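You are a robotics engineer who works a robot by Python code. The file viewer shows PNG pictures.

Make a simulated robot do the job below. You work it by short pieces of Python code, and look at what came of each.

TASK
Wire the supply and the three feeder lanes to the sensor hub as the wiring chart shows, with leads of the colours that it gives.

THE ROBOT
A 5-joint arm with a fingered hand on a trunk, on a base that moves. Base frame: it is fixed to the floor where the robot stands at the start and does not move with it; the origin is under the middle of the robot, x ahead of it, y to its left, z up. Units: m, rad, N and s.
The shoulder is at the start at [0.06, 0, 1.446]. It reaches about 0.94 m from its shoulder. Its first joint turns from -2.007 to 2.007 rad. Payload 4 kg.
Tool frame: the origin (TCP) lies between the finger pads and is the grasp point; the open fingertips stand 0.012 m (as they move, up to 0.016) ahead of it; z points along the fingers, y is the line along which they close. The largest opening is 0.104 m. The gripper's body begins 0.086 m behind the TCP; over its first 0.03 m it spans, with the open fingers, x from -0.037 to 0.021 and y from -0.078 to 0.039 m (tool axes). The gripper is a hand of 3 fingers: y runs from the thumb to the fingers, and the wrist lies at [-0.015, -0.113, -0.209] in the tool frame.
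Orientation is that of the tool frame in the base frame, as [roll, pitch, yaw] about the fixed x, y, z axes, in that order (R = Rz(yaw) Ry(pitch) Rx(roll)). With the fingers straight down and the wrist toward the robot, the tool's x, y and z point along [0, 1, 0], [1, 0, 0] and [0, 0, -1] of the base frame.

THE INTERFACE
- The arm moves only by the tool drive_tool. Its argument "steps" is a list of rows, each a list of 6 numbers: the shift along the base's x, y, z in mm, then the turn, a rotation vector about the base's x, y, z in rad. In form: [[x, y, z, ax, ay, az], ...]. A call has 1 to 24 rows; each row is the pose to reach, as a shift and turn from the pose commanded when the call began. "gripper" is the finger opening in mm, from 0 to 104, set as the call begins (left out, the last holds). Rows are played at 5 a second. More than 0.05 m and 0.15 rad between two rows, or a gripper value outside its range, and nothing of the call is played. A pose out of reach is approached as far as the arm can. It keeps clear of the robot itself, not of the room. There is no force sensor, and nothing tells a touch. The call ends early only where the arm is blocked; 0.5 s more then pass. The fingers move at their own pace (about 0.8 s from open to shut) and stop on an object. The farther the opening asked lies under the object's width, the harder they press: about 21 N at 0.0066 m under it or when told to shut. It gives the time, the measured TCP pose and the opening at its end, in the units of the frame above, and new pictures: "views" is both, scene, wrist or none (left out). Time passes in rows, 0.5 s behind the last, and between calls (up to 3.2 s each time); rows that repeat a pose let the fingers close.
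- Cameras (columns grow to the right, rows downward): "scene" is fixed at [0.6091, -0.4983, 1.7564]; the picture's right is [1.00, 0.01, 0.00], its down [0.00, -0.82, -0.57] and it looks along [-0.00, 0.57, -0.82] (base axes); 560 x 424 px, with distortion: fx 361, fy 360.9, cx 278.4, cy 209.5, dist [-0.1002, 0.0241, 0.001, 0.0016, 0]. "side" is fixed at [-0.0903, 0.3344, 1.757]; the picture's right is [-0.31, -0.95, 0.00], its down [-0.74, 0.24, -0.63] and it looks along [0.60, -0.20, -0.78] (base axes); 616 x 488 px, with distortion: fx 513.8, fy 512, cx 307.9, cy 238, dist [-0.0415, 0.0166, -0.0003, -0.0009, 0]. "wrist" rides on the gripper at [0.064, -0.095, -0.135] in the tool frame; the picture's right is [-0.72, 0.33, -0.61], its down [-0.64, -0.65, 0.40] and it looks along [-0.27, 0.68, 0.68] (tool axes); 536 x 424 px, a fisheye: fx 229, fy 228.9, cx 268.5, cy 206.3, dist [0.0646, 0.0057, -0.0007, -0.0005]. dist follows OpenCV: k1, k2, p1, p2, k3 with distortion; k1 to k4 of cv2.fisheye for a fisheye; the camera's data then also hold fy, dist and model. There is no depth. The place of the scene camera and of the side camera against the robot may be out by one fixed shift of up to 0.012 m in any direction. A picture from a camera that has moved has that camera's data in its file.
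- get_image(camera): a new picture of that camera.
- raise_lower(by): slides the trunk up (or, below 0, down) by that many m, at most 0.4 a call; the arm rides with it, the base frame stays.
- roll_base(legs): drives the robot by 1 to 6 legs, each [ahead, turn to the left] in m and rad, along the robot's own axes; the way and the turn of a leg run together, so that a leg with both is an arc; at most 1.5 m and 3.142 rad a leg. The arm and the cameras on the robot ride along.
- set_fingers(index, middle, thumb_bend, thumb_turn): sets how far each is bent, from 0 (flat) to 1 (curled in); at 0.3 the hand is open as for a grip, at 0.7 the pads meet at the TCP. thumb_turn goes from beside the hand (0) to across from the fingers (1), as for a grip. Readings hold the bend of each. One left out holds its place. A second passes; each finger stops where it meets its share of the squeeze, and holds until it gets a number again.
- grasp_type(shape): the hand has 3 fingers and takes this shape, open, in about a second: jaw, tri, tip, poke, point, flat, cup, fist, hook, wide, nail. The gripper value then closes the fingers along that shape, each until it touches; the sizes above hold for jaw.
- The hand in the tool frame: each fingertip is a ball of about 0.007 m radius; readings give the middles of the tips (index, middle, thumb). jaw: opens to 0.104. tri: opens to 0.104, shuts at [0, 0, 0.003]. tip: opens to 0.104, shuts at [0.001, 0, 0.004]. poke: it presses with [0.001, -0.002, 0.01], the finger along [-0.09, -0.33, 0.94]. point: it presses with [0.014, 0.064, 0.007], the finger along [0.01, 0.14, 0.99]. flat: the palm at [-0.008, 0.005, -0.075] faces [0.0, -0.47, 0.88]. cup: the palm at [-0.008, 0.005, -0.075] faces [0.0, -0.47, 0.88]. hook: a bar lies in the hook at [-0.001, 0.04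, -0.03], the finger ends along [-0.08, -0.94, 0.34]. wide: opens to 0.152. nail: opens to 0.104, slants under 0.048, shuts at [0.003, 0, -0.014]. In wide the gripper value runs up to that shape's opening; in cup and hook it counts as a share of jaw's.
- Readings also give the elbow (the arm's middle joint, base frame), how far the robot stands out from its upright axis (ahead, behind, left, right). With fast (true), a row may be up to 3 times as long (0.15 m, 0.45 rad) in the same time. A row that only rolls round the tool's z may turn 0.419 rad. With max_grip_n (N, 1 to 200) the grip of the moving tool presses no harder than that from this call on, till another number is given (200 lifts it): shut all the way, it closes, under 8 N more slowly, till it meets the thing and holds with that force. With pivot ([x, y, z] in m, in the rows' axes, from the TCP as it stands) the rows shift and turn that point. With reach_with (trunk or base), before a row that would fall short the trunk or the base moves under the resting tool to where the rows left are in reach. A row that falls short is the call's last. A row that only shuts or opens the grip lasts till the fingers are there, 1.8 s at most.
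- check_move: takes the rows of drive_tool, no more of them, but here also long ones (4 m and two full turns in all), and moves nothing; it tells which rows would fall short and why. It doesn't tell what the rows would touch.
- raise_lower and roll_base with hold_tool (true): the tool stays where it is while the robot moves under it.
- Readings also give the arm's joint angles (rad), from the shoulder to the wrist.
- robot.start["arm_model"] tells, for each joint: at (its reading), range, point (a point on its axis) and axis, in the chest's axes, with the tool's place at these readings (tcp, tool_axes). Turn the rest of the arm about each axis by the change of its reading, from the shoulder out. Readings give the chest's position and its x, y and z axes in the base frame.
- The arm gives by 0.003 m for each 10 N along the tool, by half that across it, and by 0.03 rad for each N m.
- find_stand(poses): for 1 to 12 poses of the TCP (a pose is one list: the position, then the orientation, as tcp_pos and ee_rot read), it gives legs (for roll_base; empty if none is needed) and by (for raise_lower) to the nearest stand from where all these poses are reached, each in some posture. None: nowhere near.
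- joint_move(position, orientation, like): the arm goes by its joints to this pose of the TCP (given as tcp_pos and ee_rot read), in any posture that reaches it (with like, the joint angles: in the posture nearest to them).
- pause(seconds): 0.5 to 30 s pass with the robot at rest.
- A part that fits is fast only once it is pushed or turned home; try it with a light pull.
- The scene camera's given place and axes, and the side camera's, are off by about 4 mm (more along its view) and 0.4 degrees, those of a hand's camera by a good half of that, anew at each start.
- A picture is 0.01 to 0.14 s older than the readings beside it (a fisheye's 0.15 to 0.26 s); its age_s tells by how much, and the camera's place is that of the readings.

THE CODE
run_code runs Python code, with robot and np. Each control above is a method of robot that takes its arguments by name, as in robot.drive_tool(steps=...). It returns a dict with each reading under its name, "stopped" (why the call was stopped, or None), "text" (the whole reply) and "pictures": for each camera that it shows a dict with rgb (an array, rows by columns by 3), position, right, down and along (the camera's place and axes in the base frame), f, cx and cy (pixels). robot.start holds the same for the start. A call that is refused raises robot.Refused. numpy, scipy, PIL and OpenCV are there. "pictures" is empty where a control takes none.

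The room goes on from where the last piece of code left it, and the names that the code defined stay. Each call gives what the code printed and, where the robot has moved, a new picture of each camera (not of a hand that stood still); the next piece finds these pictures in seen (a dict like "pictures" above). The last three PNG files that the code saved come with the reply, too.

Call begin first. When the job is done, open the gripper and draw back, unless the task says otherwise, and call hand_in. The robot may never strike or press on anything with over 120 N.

Request:
begin()

```text
The code runs in /workdir/runs/start0.
time_s: 0.0
tcp_pos: [0.3338, 0.0166, 1.0191]
ee_rot: [3.14, -0.003, 1.573]
finger_gap: 0.1038
shape: jaw
bend: [0.3, 0.3, 0.3, 0.97]
fingertips: [[0.0062, 0.0587, 0.003], [-0.0111, 0.0589, 0.0047], [-0.0005, -0.059, 0.0019]]
joint angles: [-0.007, 1.171, 0.0, 2.56, 0.0, -1.236, 0.005]
elbow: [0.384, 0.0017, 1.5467]
trunk travel left (down, up): [-0.959, 0.031]
robot x, y, heading: [-0.0016, 0.001, 0.001]
stands out: [0.457, 0.286, 0.326, 0.326]
chest position: [-0.0001, 0.0001, 1.4461]
chest axes: [[1.0, 0.0, 0.0], [0.0, 1.0, -0.0001], [0.0, 0.0001, 1.0]]
at 0 s; pictures: scene, wrist, side
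```

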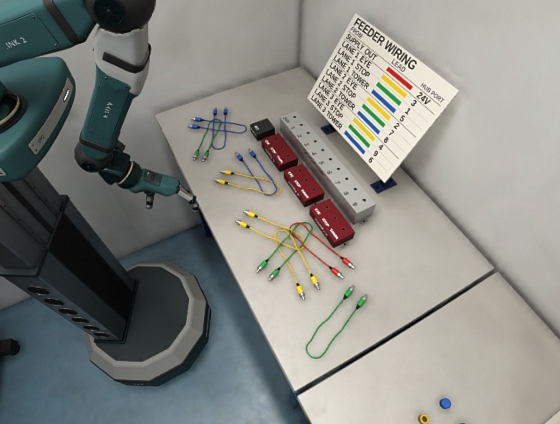

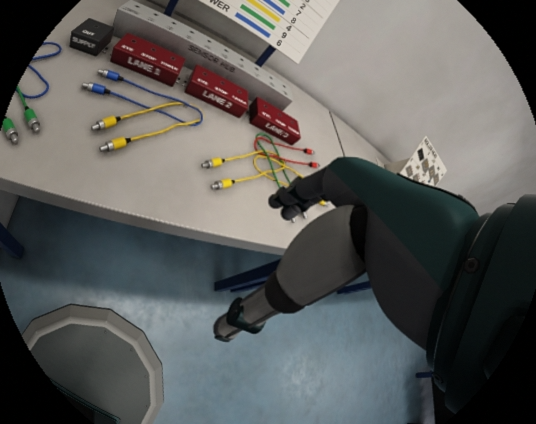

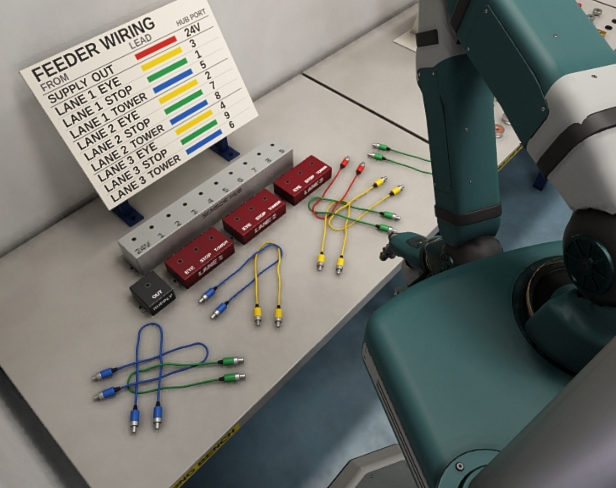

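```python
import numpy as np, cv2, json
from PIL import Image
print(robot.start.keys())
for k,v in robot.start.items():
    if k not in('pictures',): print(k, v)
for n,p in robot.start['pictures'].items():
    print(n,{k:v for k,v in p.items() if k!='rgb'})
def save(name,rgb,box=None,s=3):
    im=Image.fromarray(rgb)
    if box: im=im.crop(box)
    im=im.resize((int(im.width*s),int(im.height*s)),Image.LANCZOS)
    im.save(name)
P=robot.start['pictures']
save('a.png',P['side']['rgb'],(0,0,440,440),3)
save('b.png',P['scene']['rgb'],(150,0,480,380),3.5)
save('c.png',P['wrist']['rgb'],None,2.5)
```

```text
dict_keys(['stopped', 'text', 'time_s', 'tcp_pos', 'ee_rot', 'finger_gap', 'shape', 'bend', 'fingertips', 'joint angles', 'elbow', 'trunk travel left (down, up)', 'robot x, y, heading', 'stands out', 'chest position', 'chest axes', 'pictures', 'arm_model'])
stopped None
text time_s: 0.0
tcp_pos: [0.3338, 0.0166, 1.0191]
ee_rot: [3.14, -0.003, 1.573]
finger_gap: 0.1038
shape: jaw
bend: [0.3, 0.3, 0.3, 0.97]
fingertips: [[0.0062, 0.0587, 0.003], [-0.0111, 0.0589, 0.0047], [-0.0005, -0.059, 0.0019]]
joint angles: [-0.007, 1.171, 0.0, 2.56, 0.0, -1.236, 0.005]
elbow: [0.384, 0.0017, 1.5467]
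trunk travel left (down, up): [-0.959, 0.031]
robot x, y, heading: [-0.0016, 0.001, 0.001]
stands out: [0.457, 0.286, 0.326, 0.326]
chest position: [-0.0001, 0.0001, 1.4461]
chest axes: [[1.0, 0.0, 0.0], [0.0, 1.0, -0.0001], [0.0, 0.0001, 1.0]]
time_s 0.0
tcp_pos [0.3338, 0.0166, 1.0191]
ee_rot [3.14, -0.003, 1.573]
finger_gap 0.1038
shape jaw
bend [0.3, 0.3, 0.3, 0.97]
fingertips [[0.0062, 0.0587, 0.003], [-0.0111, 0.0589, 0.0047], [-0.0005, -0.059, 0.0019]]
joint angles [-0.007, 1.171, 0.0, 2.56, 0.0, -1.236, 0.005]
elbow [0.384, 0.0017, 1.5467]
trunk travel left (down, up) [-0.959, 0.031]
robot x, y, heading [-0.0016, 0.001, 0.001]
stands out [0.457, 0.286, 0.326, 0.326]
chest position [-0.0001, 0.0001, 1.4461]
chest axes [[1.0, 0.0, 0.0], [0.0, 1.0, -0.0001], [0.0, 0.0001, 1.0]]
arm_model {'at': [-0.00628, 1.17094, 0.0, 2.56005, 0.0, -1.23517, 0.00541], 'range': [[-1.95477, 1.95477], [-0.31416, 2.70526], [0.0, 0.0], [0.03491, 2.56563], [0.0, 0.0], [-2.00713, 2.00713], [-3.00197, 3.00197]], 'point': [[0.06, -0.0001, -0.0999], [0.06, -0.0001, 0.0001], [0.1537, 0.0005, 0.0397], [0.3871, 0.002, 0.0978], [0.3551, 0.0018, -0.0173], [0.2211, 0.0009, -0.2178], [0.2632, 0.0012, -0.2737]], 'axis': [[0.0, 0.0001, -1.0], [-0.0063, 1.0, 0.0001], [0.0, 0.0, 0.0], [-0.0063, 1.0, 0.0001], [0.0, 0.0, 0.0], [-0.0063, 1.0, 0.0001], [0.6018, 0.0039, -0.7986]], 'slides': [False, False, False, False, False, False, False], 'tcp': [0.3345, 0.0169, -0.427], 'tool_axes': [[-0.0021, 1.0, 0.0033], [1.0, 0.0021, 0.0], [0.0, 0.0033, -1.0]]}
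scene {'position': array([ 0.6091, -0.4983,  1.7564]), 'right': array([1.    , 0.0056, 0.    ]), 'down': array([ 0.0046, -0.8212, -0.5707]), 'along': array([-0.0032,  0.5707, -0.8212]), 'f': 361.0, 'cx': 278.4, 'cy': 209.5, 'fy': 360.9, 'dist': array([-0.1002,  0.0241,  0.001 ,  0.0016,  0.    ]), 'model': 'radial', 'age_s': 0.091}
wrist {'position': array([0.2394, 0.0798, 1.154 ]), 'right': array([ 0.3276, -0.7207,  0.6111]), 'down': array([-0.651 , -0.6408, -0.4068]), 'along': array([ 0.6847, -0.2646, -0.6791]), 'f': 229.0, 'cx': 268.5, 'cy': 206.3, 'fy': 228.9, 'dist': array([ 0.0646,  0.0057, -0.0007, -0.0005]), 'model': 'fisheye', 'age_s': 0.251}
side {'position': array([-0.0903,  0.3344,  1.757 ]), 'right': array([-0.314 , -0.9494,  0.    ]), 'down': array([-0.738 ,  0.2441, -0.6291]), 'along': array([ 0.5972, -0.1975, -0.7774]), 'f': 513.8, 'cx': 307.9, 'cy': 238.0, 'fy': 512.0, 'dist': array([-0.0415,  0.0166, -0.0003, -0.0009,  0.    ]), 'model': 'radial', 'age_s': 0.095}
at 0 s; pictures: a.png, b.png, c.png
```

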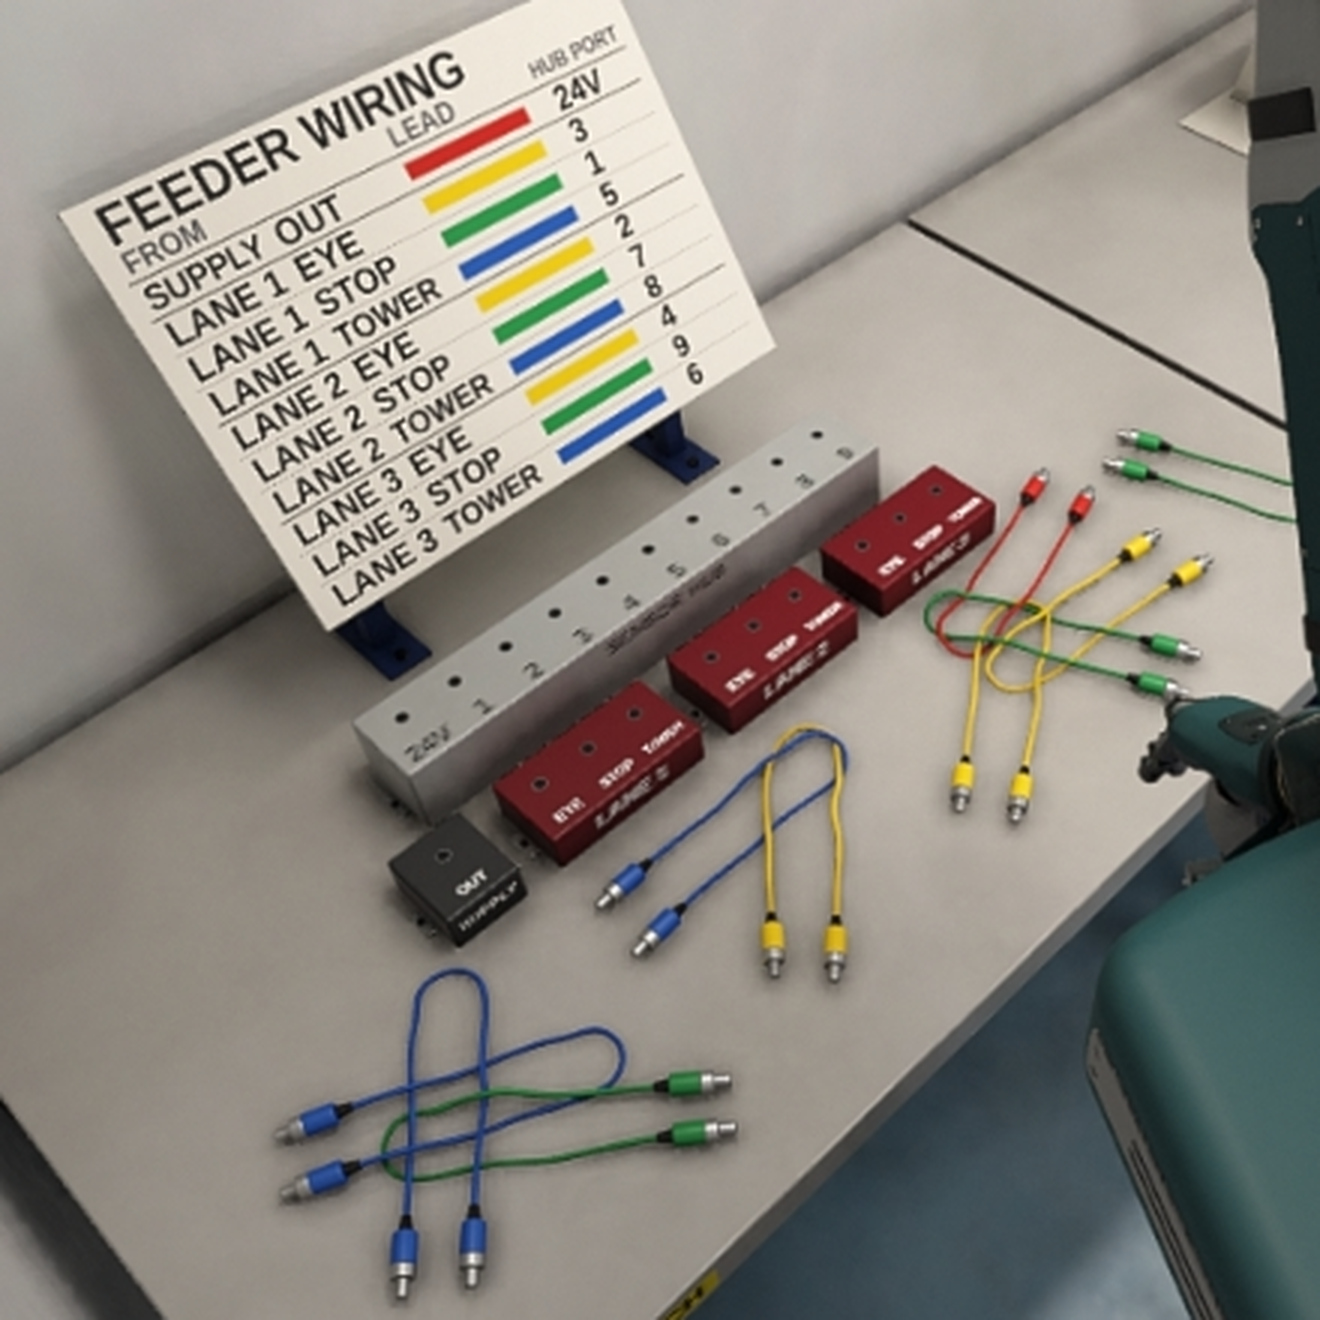

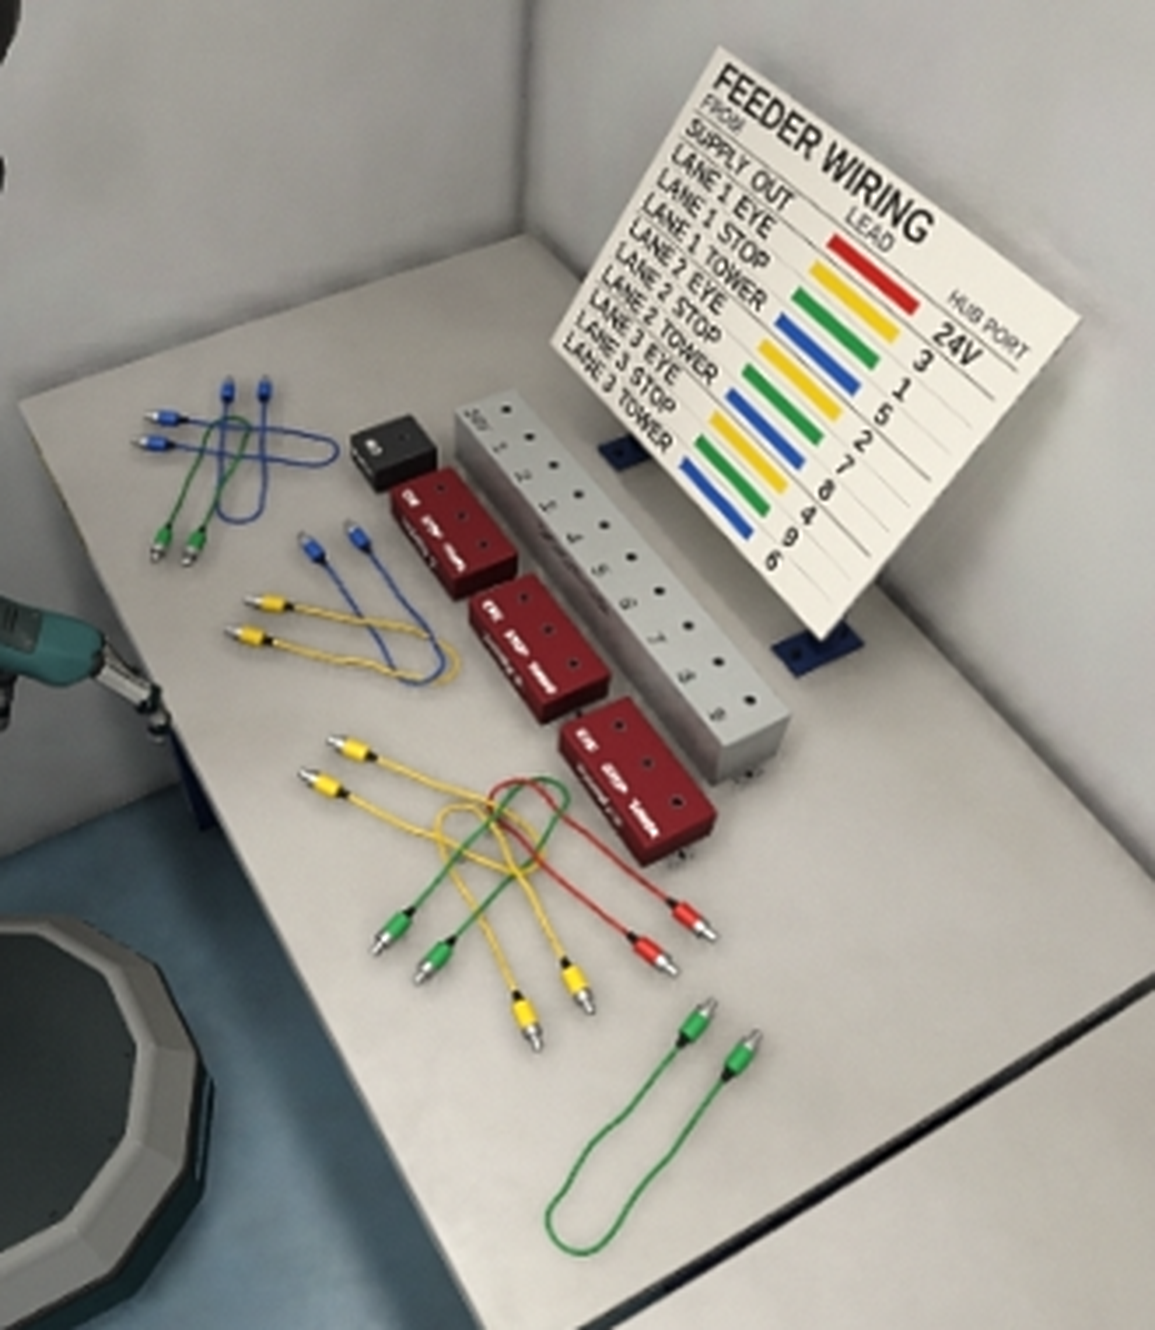

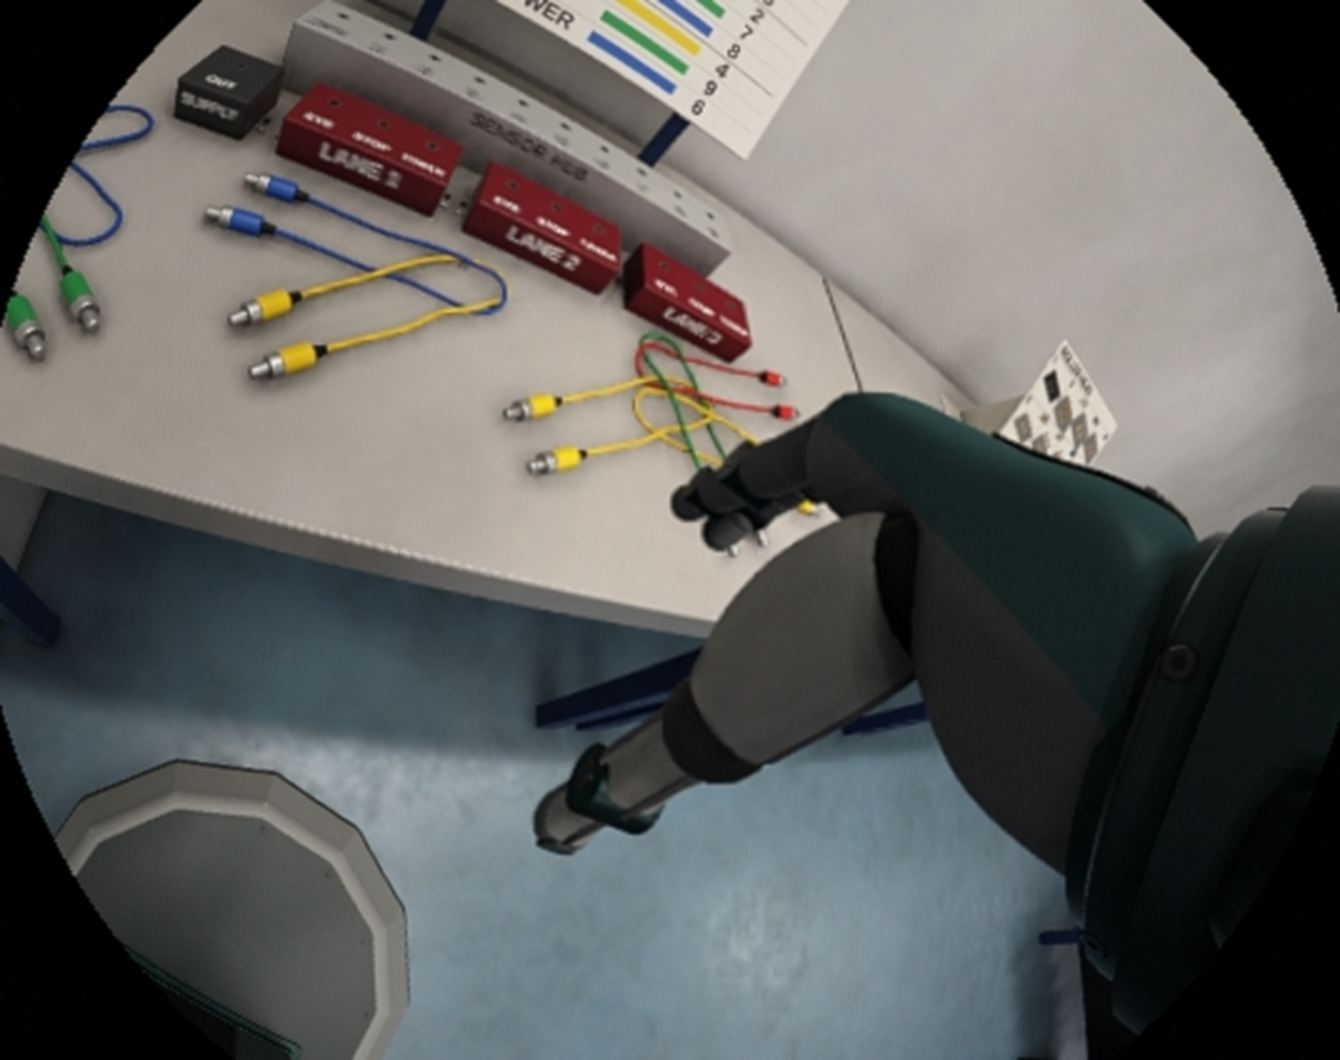

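```python
import time
from scipy.spatial.transform import Rotation as Rot
def Kof(p): return np.array([[p['f'],0,p['cx']],[0,p['fy'],p['cy']],[0,0,1.]])
def Rof(p): return np.array([p['right'],p['down'],p['along']]).T
def ray(p,uv):
    uv=np.array(uv,float).reshape(-1,1,2)
    if p['model']=='fisheye': n=cv2.fisheye.undistortPoints(uv,Kof(p),np.array(p['dist'],float))
    else: n=cv2.undistortPoints(uv,Kof(p),np.array(p['dist'],float))
    n=n.reshape(-1,2); d=np.c_[n,np.ones(len(n))]@Rof(p).T
    d/=np.linalg.norm(d,axis=1)[:,None]
    return d if len(d)>1 else d[0]
def proj(p,X):
    X=np.array(X,float).reshape(-1,3); c=(X-p['position'])@Rof(p)
    if p['model']=='fisheye':
        r=np.hypot(c[:,0],c[:,1])+1e-12; th=np.arctan2(r,c[:,2]); k=p['dist']
        td=th*(1+k[0]*th**2+k[1]*th**4+k[2]*th**6+k[3]*th**8)
        uv=np.c_[p['f']*td*c[:,0]/r+p['cx'],p['fy']*td*c[:,1]/r+p['cy']]
    else:
        uv=cv2.projectPoints(c,np.zeros(3),np.zeros(3),Kof(p),np.array(p['dist'],float))[0].reshape(-1,2)
    return uv if len(uv)>1 else uv[0]
def tri(obs):
    A=np.zeros((3,3));b=np.zeros(3)
    for p,uv in obs:
        d=ray(p,uv);M=np.eye(3)-np.outer(d,d);A+=M;b+=M@p['position']
    X=np.linalg.solve(A,b)
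    return X,[float(np.linalg.norm(np.cross(X-p['position'],ray(p,uv)))) for p,uv in obs]
def onz(p,uv,z):
    d=ray(p,uv); return p['position']+d*(z-p['position'][2])/d[2]
np.set_printoptions(precision=4,suppress=True,linewidth=160)
sd=lambda u,v:((u+.5)/3-.5,(v+.5)/3-.5)
sc=lambda u,v:((u+.5)/3.5-.5+150,(v+.5)/3.5-.5)
pts={'24V':((402,717),(506,409)),'1':((454,681),(529,437)),'2':((505,646),(553,465)),'3':((555,612),(578,494)),'4':((602,580),(604,525)),'5':((648,549),(631,557)),'6':((692,519),(659,591)),'7':((735,490),(688,625)),'8':((777,461),(718,661)),'9':((817,435),(750,700)),
'S':((443,855),(403,437)),'1E':((540,783),(441,488)),'1S':((587,748),(462,516)),'1T':((633,713),(483,545)),'2E':((711,656),(524,597)),'2S':((753,625),(548,629)),'2T':((794,595),(573,663)),'3E':((862,545),(619,725)),'3S':((899,518),(647,763)),'3T':((936,490),(677,802)),
'gA1':((687,1083),(163,539)),'gA2':((690,1133),(196,541)),'y1':((773,937),(274,603)),'y2':((835,938),(251,636)),'r1':((1034,489),(688,917)),'r2':((1080,506),(650,953)),'g3':((1147,440),(697,1024)),'g4':((1133,470),(741,1057)),'b1':((404,1248),(166,418)),'b2':((473,1236),(155,443))}
T0={}
for k,(a,b) in pts.items():
    X,e=tri([(P['side'],sd(*a)),(P['scene'],sc(*b))]);T0[k]=X;print(k,X,np.array(e))
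```

```text
24V [0.6583 0.4683 0.9275] [0.0007 0.0007]
1 [0.68   0.4292 0.9268] [0.0012 0.0012]
2 [0.7015 0.3898 0.9273] [0.0012 0.0012]
3 [0.7227 0.3499 0.9283] [0.0009 0.0009]
4 [0.7443 0.311  0.9279] [0.0011 0.0011]
5 [0.7657 0.2716 0.9279] [0.001 0.001]
6 [0.7874 0.2324 0.9275] [0.0013 0.0013]
7 [0.8084 0.1932 0.9283] [0.0011 0.0011]
8 [0.8293 0.1534 0.9296] [0.0012 0.0012]
9 [0.8513 0.1142 0.9281] [0.0011 0.0011]
S [0.5562 0.4604 0.8972] [0.0002 0.0002]
1E [0.5952 0.3882 0.8976] [0.0006 0.0006]
1S [0.6156 0.3514 0.8972] [0.0009 0.0009]
1T [0.6354 0.3137 0.8981] [0.0015 0.0015]
2E [0.671  0.2484 0.8992] [0.0006 0.0006]
2S [0.6911 0.2113 0.8994] [0.0007 0.0007]
2T [0.7113 0.1738 0.8994] [0.0009 0.0009]
3E [0.7465 0.1087 0.8995] [0.0011 0.0011]
3S [0.767  0.0715 0.8988] [0.0013 0.0013]
3T [0.7877 0.0334 0.9   ] [0.0012 0.0012]
gA1 [0.3383 0.336  0.8906] [0.0095 0.0095]
gA2 [0.3451 0.3548 0.8472] [0.0115 0.0115]
y1 [0.4416 0.2643 0.8708] [0.0001 0.0001]
y2 [0.4255 0.2248 0.8726] [0.0016 0.0016]
r1 [ 0.7919 -0.0548  0.8722] [0.001 0.001]
r2 [ 0.7605 -0.0844  0.8714] [0.0018 0.0018]
g3 [ 0.7857 -0.1535  0.9028] [0.0033 0.0033]
g4 [ 0.8246 -0.1594  0.8395] [0.0029 0.0029]
b1 [0.3049 0.5214 0.8708] [0.0009 0.0009]
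b2 [0.2993 0.4819 0.8717] [0.001 0.001]
at 0 s; pictures: none, as the robot has not moved
```

```python
H=np.array([T0[k] for k in ['24V','1','2','3','4','5','6','7','8','9']])
d=H[-1]-H[0]; U=np.array([d[0],d[1],0]);U/=np.linalg.norm(U); N=np.array([-U[1],U[0],0])
print(U,N,np.degrees(np.arctan2(N[1],N[0])))
Z=np.array([0,0,1.])
def tb(X): X=np.array(X); return np.stack([X@U,X@N,X[...,2]],-1)
def bt(t): t=np.array(t,float); return t[...,0:1]*U+t[...,1:2]*N+t[...,2:3]*Z
for k in T0: print(k,tb(T0[k]))
def ortho(p,z,u0,u1,n0,n1,res=0.001,grid=0.05):
    us=np.arange(u0,u1,res);ns=np.arange(n1,n0,-res)
    uu,nn=np.meshgrid(us,ns)
    X=bt(np.stack([uu,nn,np.full_like(uu,z)],-1)).reshape(-1,3)
    uv=proj(p,X).reshape(uu.shape+(2,)).astype(np.float32)
    im=cv2.remap(p['rgb'],uv[...,0],uv[...,1],cv2.INTER_CUBIC)
    if grid:
        for u in np.arange(np.ceil(u0/grid)*grid,u1,grid):
            x=int(round((u-u0)/res)); cv2.line(im,(x,0),(x,8),(255,0,255),1); cv2.putText(im,'%.2f'%u,(x-15,20),0,0.35,(255,0,255),1)
            for n in np.arange(np.ceil(n0/grid)*grid,n1,grid):
                cv2.circle(im,(x,int(round((n1-n)/res))),1,(255,0,255),-1)
        for n in np.arange(np.ceil(n0/grid)*grid,n1,grid):
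            y=int(round((n1-n)/res)); cv2.putText(im,'%.2f'%n,(0,y+4),0,0.35,(255,0,255),1)
    return im
Image.fromarray(ortho(P['side'],0.871,-0.5,0.75,0.25,1.1,0.0008)).save('a.png')
Image.fromarray(ortho(P['scene'],0.871,-0.5,0.75,0.25,1.1,0.0008)).save('b.png')
```

```text
[ 0.4787 -0.878   0.    ] [0.878  0.4787 0.    ] 28.597974399697332
24V [-0.096   0.8021  0.9275]
1 [-0.0514  0.8025  0.9268]
2 [-0.0065  0.8025  0.9273]
3 [0.0387 0.802  0.9283]
4 [0.0833 0.8024 0.9279]
5 [0.128  0.8023 0.9279]
6 [0.1728 0.8026 0.9275]
7 [0.2173 0.8022 0.9283]
8 [0.2622 0.8016 0.9296]
9 [0.3072 0.8021 0.9281]
S [-0.138   0.7088  0.8972]
1E [-0.056   0.7084  0.8976]
1S [-0.0138  0.7087  0.8972]
1T [0.0287 0.7081 0.8981]
2E [0.1031 0.7081 0.8992]
2S [0.1453 0.7079 0.8994]
2T [0.1879 0.7077 0.8994]
3E [0.2619 0.7074 0.8995]
3S [0.3044 0.7076 0.8988]
3T [0.3477 0.7075 0.9   ]
gA1 [-0.1331  0.4578  0.8906]
gA2 [-0.1464  0.4728  0.8472]
y1 [-0.0207  0.5143  0.8708]
y2 [0.0063 0.4812 0.8726]
r1 [0.4272 0.6691 0.8722]
r2 [0.4382 0.6273 0.8714]
g3 [0.5108 0.6163 0.9028]
g4 [0.5346 0.6477 0.8395]
b1 [-0.3119  0.5172  0.8708]
b2 [-0.2799  0.4934  0.8717]
at 0 s; pictures: a.png, b.png
```

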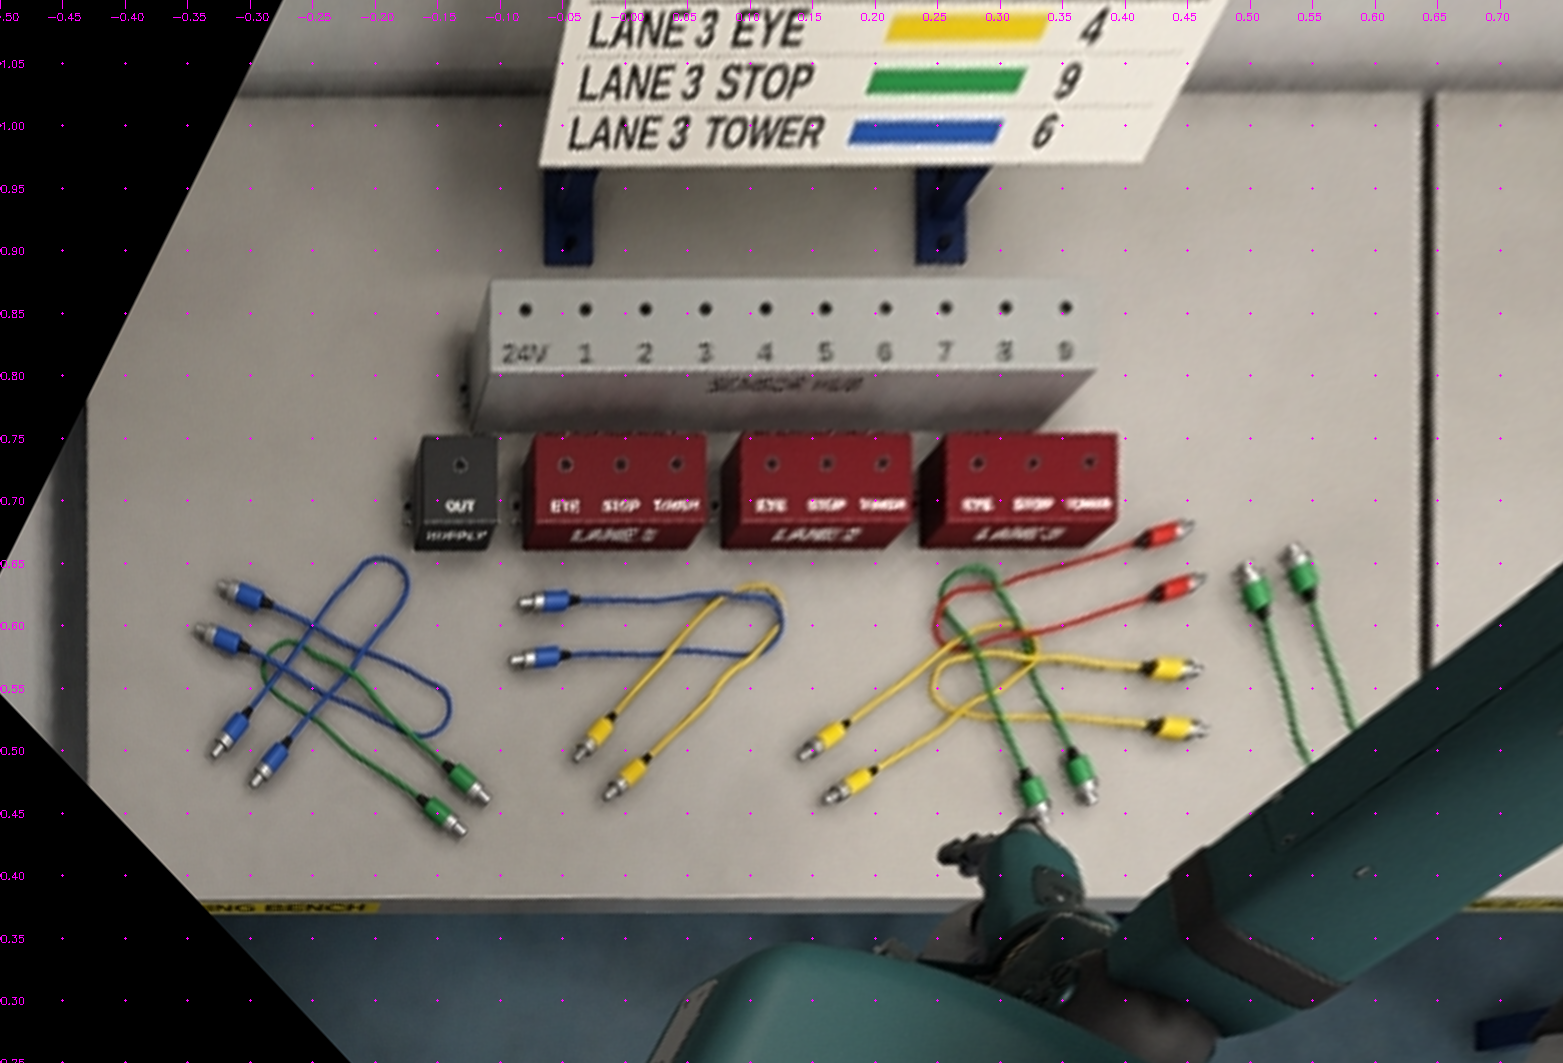

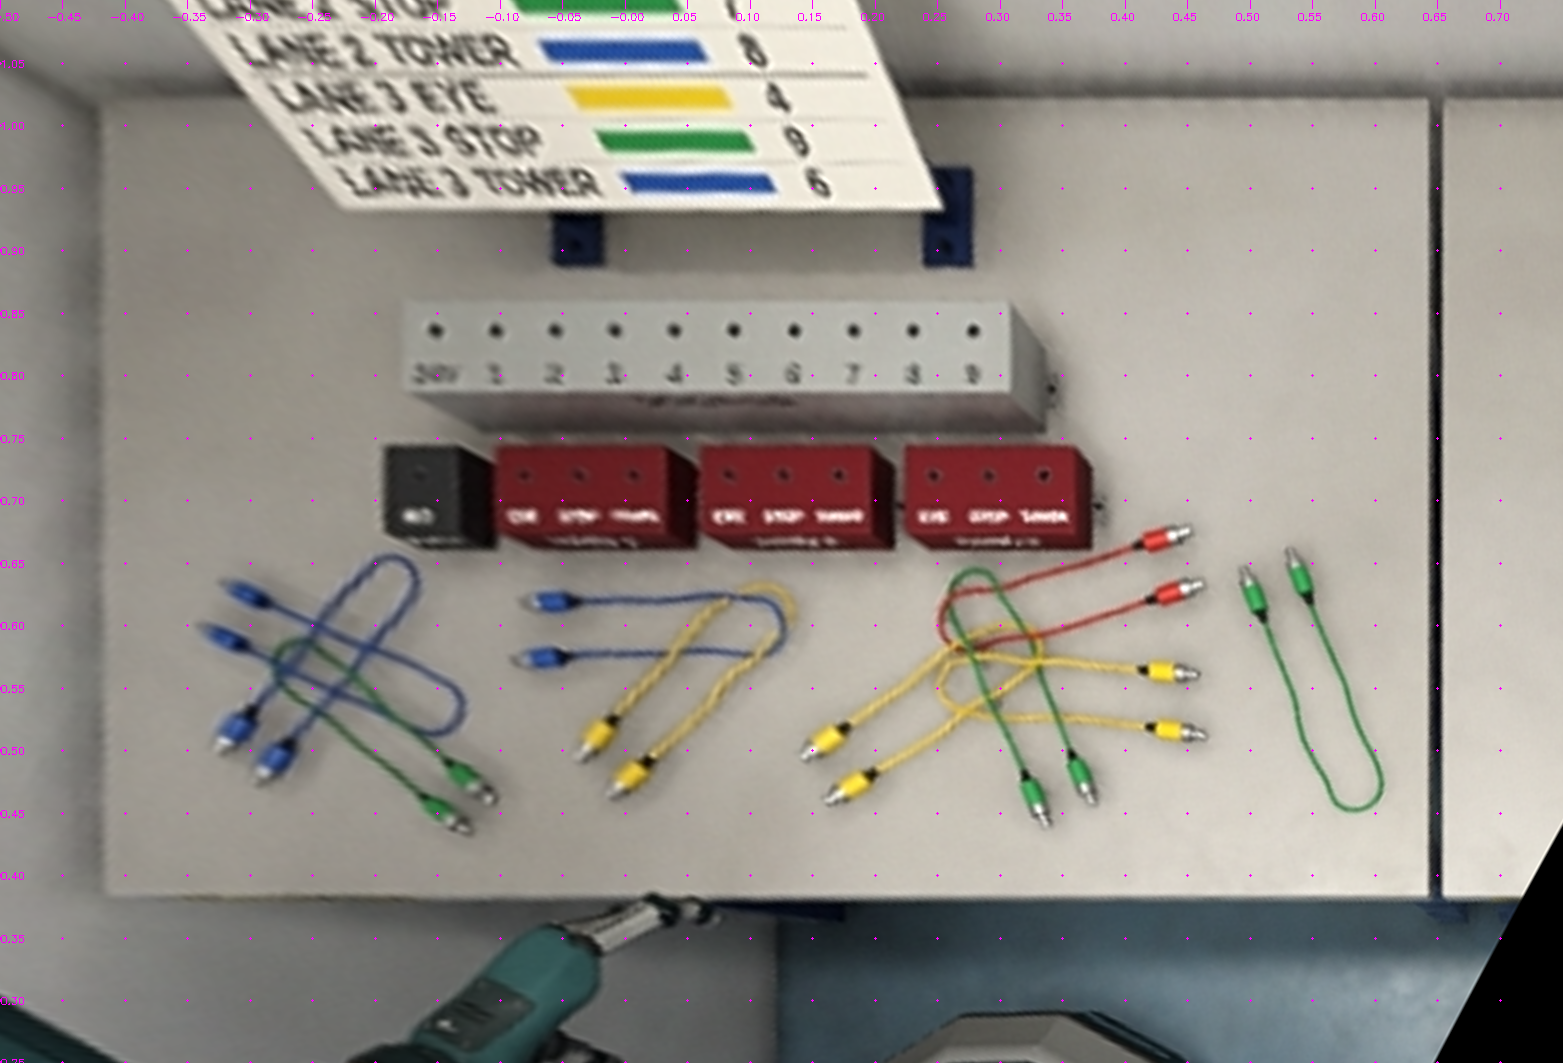

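```python
AM=robot.start['arm_model']
JI=[0,1,3,5,6]
Q0=np.array(AM['at'])[JI]; JP=np.array(AM['point'])[JI]; JA=np.array(AM['axis'])[JI]; JA/=np.linalg.norm(JA,axis=1)[:,None]
QR=np.array(AM['range'])[JI]
TCP0=np.array(AM['tcp']); R0=Rot.from_matrix(np.array(AM['tool_axes']).T).as_matrix()
def rv(v): return Rot.from_rotvec(v).as_matrix()
def eul(e): return Rot.from_euler('xyz',e).as_matrix()
def fk_c(q):
    R=np.eye(3);t=np.zeros(3);pts=[]
    for i in range(5):
        pts.append(R@JP[i]+t)
        Ri=rv(JA[i]*(q[i]-Q0[i])); ti=JP[i]-Ri@JP[i]
        t=R@ti+t;R=R@Ri
    return R@TCP0+t,R@R0,pts
print(R0.T@JA[4],R0.T@(JP[3]-TCP0),R0.T@(JP[4]-TCP0))
print(R0, eul(robot.start['ee_rot']))
save('a.png',P['scene']['rgb'],None,2.5)
def show(r,keys=('time_s','tcp_pos','ee_rot','finger_gap','bend','fingertips','joint angles','stopped')):
    print({k:r.get(k) for k in keys})
ims=[]
for sh in ['jaw','tip','tri']:
    r=robot.grasp_type(shape=sh); show(r,('shape','finger_gap','bend','fingertips'))
    for g in [40,28,16,0]:
        r=robot.drive_tool(steps=[[0]*6]*3,gripper=g,views='wrist'); show(r,('shape','finger_gap','bend','fingertips','tcp_pos'))
        if g==16: ims.append(r['pictures']['wrist']['rgb'])
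r=robot.grasp_type(shape='jaw')
save('b.png',np.hstack([i[100:380,180:480] for i in ims]),None,2)
print(r['text'])
```

```text
[0.     0.6018 0.7986] [-0.0151 -0.1134 -0.2093] [-0.015  -0.0713 -0.1534]
[[-0.0021  1.     -0.    ]
 [ 1.      0.0021  0.0033]
 [ 0.0033  0.     -1.    ]] [[-0.0022  1.      0.0016]
 [ 1.      0.0022  0.003 ]
 [ 0.003   0.0016 -1.    ]]
{'shape': 'jaw', 'finger_gap': 0.1038, 'bend': [0.3, 0.3, 0.3, 0.97], 'fingertips': [[0.0062, 0.0587, 0.003], [-0.0111, 0.0589, 0.0047], [-0.0005, -0.059, 0.0019]]}
{'shape': 'jaw', 'finger_gap': 0.0401, 'bend': [0.54, 0.55, 0.54, 1.0], 'fingertips': [[0.006, 0.0262, 0.0038], [-0.0113, 0.0273, 0.0027], [0.0007, -0.0275, 0.0021]], 'tcp_pos': [0.3338, 0.0166, 1.0191]}
{'shape': 'jaw', 'finger_gap': 0.0269, 'bend': [0.59, 0.59, 0.6, 1.0], 'fingertips': [[0.0065, 0.021, 0.004], [-0.0114, 0.0204, 0.004], [0.0007, -0.0226, 0.0028]], 'tcp_pos': [0.3338, 0.0166, 1.0191]}
{'shape': 'jaw', 'finger_gap': 0.0164, 'bend': [0.64, 0.64, 0.63, 1.0], 'fingertips': [[0.0063, 0.0147, 0.0031], [-0.0101, 0.0146, 0.004], [-0.0008, -0.0157, 0.0026]], 'tcp_pos': [0.3338, 0.0166, 1.0191]}
{'shape': 'jaw', 'finger_gap': 0.0003, 'bend': [0.7, 0.72, 0.7, 1.0], 'fingertips': [[0.0069, 0.0032, 0.0035], [-0.0094, 0.0003, 0.0021], [0.0001, -0.0032, 0.0027]], 'tcp_pos': [0.3338, 0.0166, 1.0191]}
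{'shape': 'tip', 'finger_gap': 0.0909, 'bend': [0.33, 0.92, 0.35, 0.98], 'fingertips': [[0.0006, 0.0566, 0.0028], [-0.0094, -0.0039, -0.046], [0.0002, -0.0548, 0.0025]]}
{'shape': 'tip', 'finger_gap': 0.038, 'bend': [0.54, 0.93, 0.56, 1.0], 'fingertips': [[0.0007, 0.0264, 0.0047], [-0.0082, -0.0044, -0.0472], [0.0002, -0.0279, 0.0022]], 'tcp_pos': [0.3338, 0.0166, 1.0191]}
{'shape': 'tip', 'finger_gap': 0.0276, 'bend': [0.59, 0.93, 0.6, 1.0], 'fingertips': [[-0.0002, 0.0209, 0.0047], [-0.0092, -0.0041, -0.0472], [0.0, -0.022, 0.0036]], 'tcp_pos': [0.3338, 0.0166, 1.0191]}
{'shape': 'tip', 'finger_gap': 0.0161, 'bend': [0.63, 0.93, 0.64, 1.0], 'fingertips': [[0.0009, 0.0147, 0.0048], [-0.0092, -0.0041, -0.0472], [0.0002, -0.0151, 0.0038]], 'tcp_pos': [0.3338, 0.0166, 1.0191]}
{'shape': 'tip', 'finger_gap': 0.0, 'bend': [0.7, 0.96, 0.7, 1.0], 'fingertips': [[0.0029, 0.0032, 0.0046], [-0.0092, -0.0039, -0.0518], [-0.0023, -0.0057, 0.0032]], 'tcp_pos': [0.3338, 0.0166, 1.0191]}
{'shape': 'tri', 'finger_gap': 0.0958, 'bend': [0.32, 0.33, 0.35, 0.98], 'fingertips': [[0.008, 0.057, 0.0043], [-0.0093, 0.0543, 0.0048], [0.0008, -0.0562, 0.0032]]}
{'shape': 'tri', 'finger_gap': 0.0393, 'bend': [0.55, 0.54, 0.55, 1.0], 'fingertips': [[0.0099, 0.0268, 0.0034], [-0.0083, 0.0271, 0.004], [0.0004, -0.0279, 0.0026]], 'tcp_pos': [0.3338, 0.0166, 1.0191]}
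{'shape': 'tri', 'finger_gap': 0.026, 'bend': [0.59, 0.6, 0.6, 1.0], 'fingertips': [[0.009, 0.0206, 0.0045], [-0.0088, 0.0201, 0.0045], [0.0005, -0.0215, 0.0028]], 'tcp_pos': [0.3338, 0.0166, 1.0191]}
{'shape': 'tri', 'finger_gap': 0.0133, 'bend': [0.64, 0.64, 0.65, 1.0], 'fingertips': [[0.0089, 0.0137, 0.0036], [-0.0086, 0.0153, 0.0042], [-0.0003, -0.0154, 0.0028]], 'tcp_pos': [0.3338, 0.0166, 1.0191]}
{'shape': 'tri', 'finger_gap': 0.0001, 'bend': [0.7, 0.73, 0.72, 1.0], 'fingertips': [[0.0077, 0.0042, 0.0038], [-0.012, -0.0014, 0.0003], [-0.0005, 0.0001, 0.0017]], 'tcp_pos': [0.3338, 0.0166, 1.0191]}
time_s: 21.9
tcp_pos: [0.3338, 0.0166, 1.0191]
ee_rot: [3.14, -0.003, 1.573]
finger_gap: 0.0982
shape: jaw
bend: [0.34, 0.32, 0.32, 0.99]
fingertips: [[0.0069, 0.0527, 0.0053], [-0.0114, 0.0558, 0.0047], [0.0001, -0.0555, 0.0035]]
joint angles: [-0.007, 1.171, 0.0, 2.56, 0.0, -1.236, 0.005]
elbow: [0.384, 0.0017, 1.5467]
trunk travel left (down, up): [-0.959, 0.031]
robot x, y, heading: [-0.0016, 0.001, 0.001]
stands out: [0.457, 0.286, 0.326, 0.326]
chest position: [-0.0001, 0.0001, 1.4461]
chest axes: [[1.0, 0.0, 0.0], [0.0, 1.0, -0.0001], [0.0, 0.0001, 1.0]]
at 22 s; pictures: scene, wrist, side, a.png, b.png
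```

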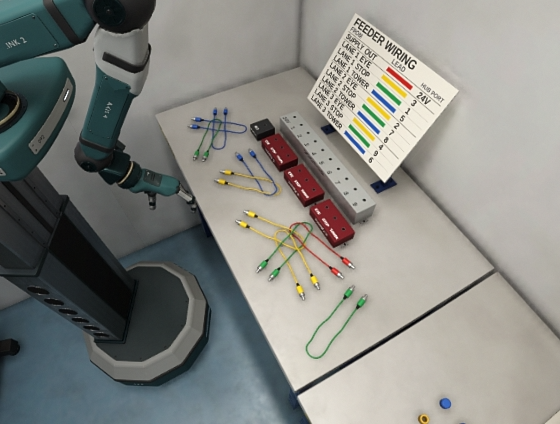

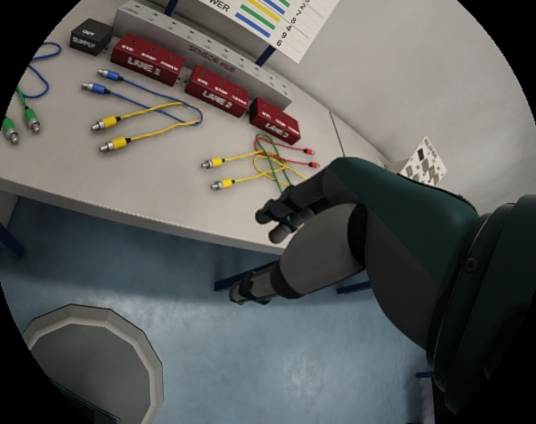

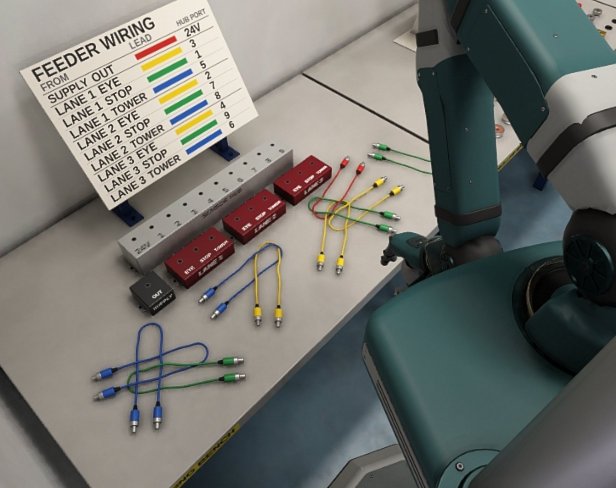

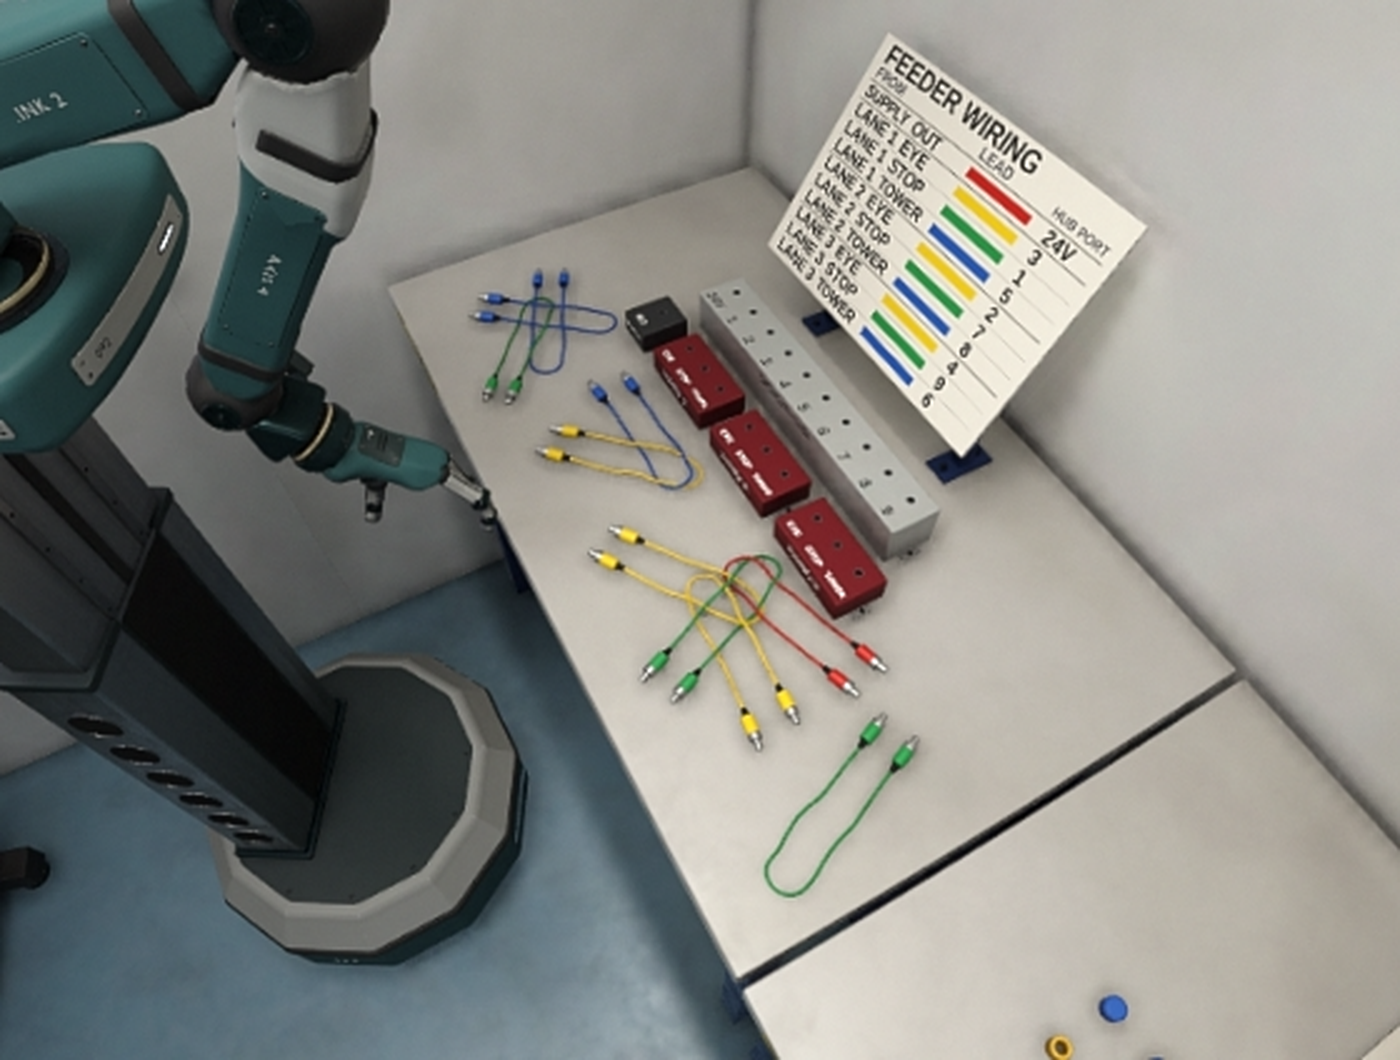

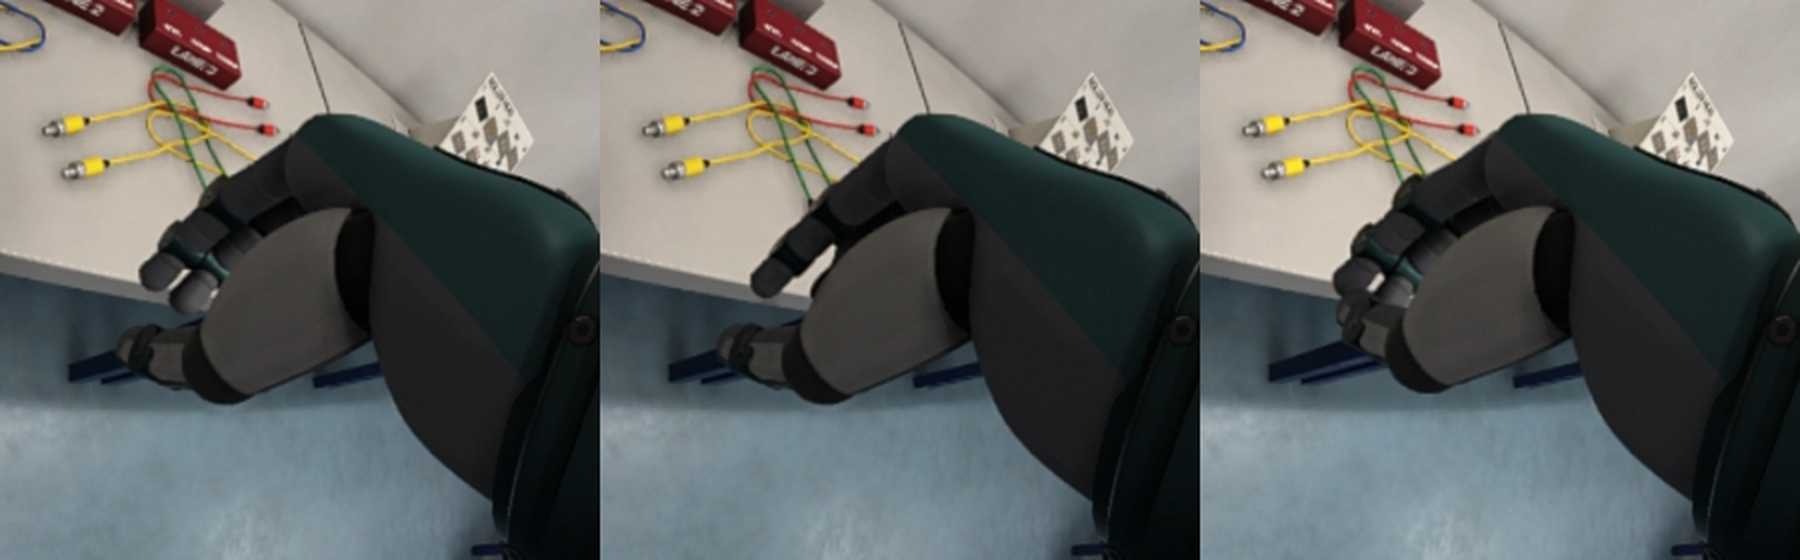

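```python
from scipy.optimize import least_squares
class S: pass
S.r=r; S.pc=np.array(r['tcp_pos']); S.Rc=eul(r['ee_rot']); S.log=[]
def upd(r):
    S.r=r; return r
def chest(r=None):
    r=r or S.r
    return np.array(r['chest position']),Rot.from_matrix(np.array(r['chest axes']).T).as_matrix()
def qnow(): return np.array(S.r['joint angles'])[JI]
def meas(r=None):
    r=r or S.r; return np.array(r['tcp_pos']),eul(r['ee_rot'])
def fk(q,ch=None):
    c,C=ch or chest(); p,R,pts=fk_c(q); return c+C@p,C@R,[c+C@x for x in pts]
def unit(v): v=np.array(v,float); return v/np.linalg.norm(v)
def ik(p,at,aw,q0=None,ch=None,off=np.zeros(3)):
    # tool point off at p, tool axis at along aw
    q0=qnow() if q0 is None else q0; ch=ch or chest()
    def f(q):
        pp,R,_=fk(q,ch); return np.r_[pp+R@off-p,0.2*(R@at-aw)]
    s=least_squares(f,np.clip(q0,QR[:,0]+1e-4,QR[:,1]-1e-4),bounds=(QR[:,0],QR[:,1]),xtol=1e-10,ftol=1e-12)
    return s.x,np.linalg.norm(s.fun)
def play(poses,gripper=None,views='none',**kw):
    r=None
    for i in range(0,len(poses),24):
        part=poses[i:i+24]
        rows=[list(map(float,np.r_[(p-S.pc)*1000,Rot.from_matrix(R@S.Rc.T).as_rotvec()])) for p,R in part]
        a=dict(steps=rows,**kw)
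        if gripper is not None and i==0: a['gripper']=gripper
        if views!='none' and i+24>=len(poses): a['views']=views
        r=upd(robot.drive_tool(**a))
        S.pc,S.Rc=part[-1][0].copy(),part[-1][1].copy()
        if r['stopped']:
            print('STOPPED',r['stopped']); print(r['text']); S.pc,S.Rc=meas(); raise RuntimeError('stopped')
    return r
def err():
    p,R=meas(); return np.round((p-S.pc)*1000,1),np.round(Rot.from_matrix(R@S.Rc.T).as_rotvec(),3)
def qcmd():
    ch=chest()
    def f(q):
        p,R,_=fk(q,ch); return np.r_[p-S.pc,0.2*Rot.from_matrix(R@S.Rc.T).as_rotvec()]
    return least_squares(f,qnow()).x
def jpath(qs,dp=0.035,dr=0.11):
    out=[]
    for qa,qb in zip(qs[:-1],qs[1:]):
        ts=np.linspace(0,1,21); F=[fk(qa+(qb-qa)*t)[:2] for t in ts]
        m=max(max(np.linalg.norm(F[i+1][0]-F[i][0])/dp,Rot.from_matrix(F[i+1][1]@F[i][1].T).magnitude()/dr) for i in range(20))
        n=max(1,int(np.ceil(m*20)))
        out+=[fk(qa+(qb-qa)*k/n)[:2] for k in range(1,n+1)]
    return out
def goq(*qs,hold=1,**kw):
    ps=jpath([qcmd()]+list(qs)); return play(ps+[ps[-1]]*hold,**kw)
def pic(c):
    r=robot.get_image(camera=c); return r['pictures'][c]
def azv(a): a=np.radians(a); return np.cos(a)*U+np.sin(a)*N
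def az(v): return np.degrees(np.arctan2(v@N,v@U))
CAMP=np.array([0.064,-0.095,-0.135]); CAMA=unit([-0.27,0.68,0.68])
r=upd(robot.grasp_type(shape='tip'))
# first look pose: above blue/yellow leads
q,e=ik(bt([0.05,0.52,0.99]),np.array([0,0,1.]),-Z); print(q,e)
r=goq(q,gripper=40); show(r); print(err()); print(r['chest position'])
p,R,_=fk(qnow()); print(p-meas()[0],Rot.from_matrix(R@meas()[1].T).as_rotvec())
w=pic('wrist'); save('a.png',w['rgb'],None,2.5)
```

```text
[-0.4214  1.1382  2.0229 -0.6653  0.0001] 7.858095956547105e-11
{'time_s': 25.2, 'tcp_pos': [0.4833, 0.2035, 0.9908], 'ee_rot': [-3.14, -0.001, 1.991], 'finger_gap': 0.0372, 'bend': [0.54, 0.93, 0.56, 1.0], 'fingertips': [[0.0006, 0.0276, 0.0042], [-0.0092, -0.0044, -0.046], [-0.0002, -0.028, 0.0029]], 'joint angles': [-0.419, 1.138, 0.0, 2.016, 0.0, -0.656, 0.0], 'stopped': None}
(array([ 2.8, -1.5,  0.8]), array([ 0.   ,  0.002, -0.001]))
[-0.0, -0.0, 1.4461]
[-0.0004  0.0013 -0.0008] [-0.0011  0.0002 -0.0011]
at 25 s; pictures: scene, wrist, side, a.png
```

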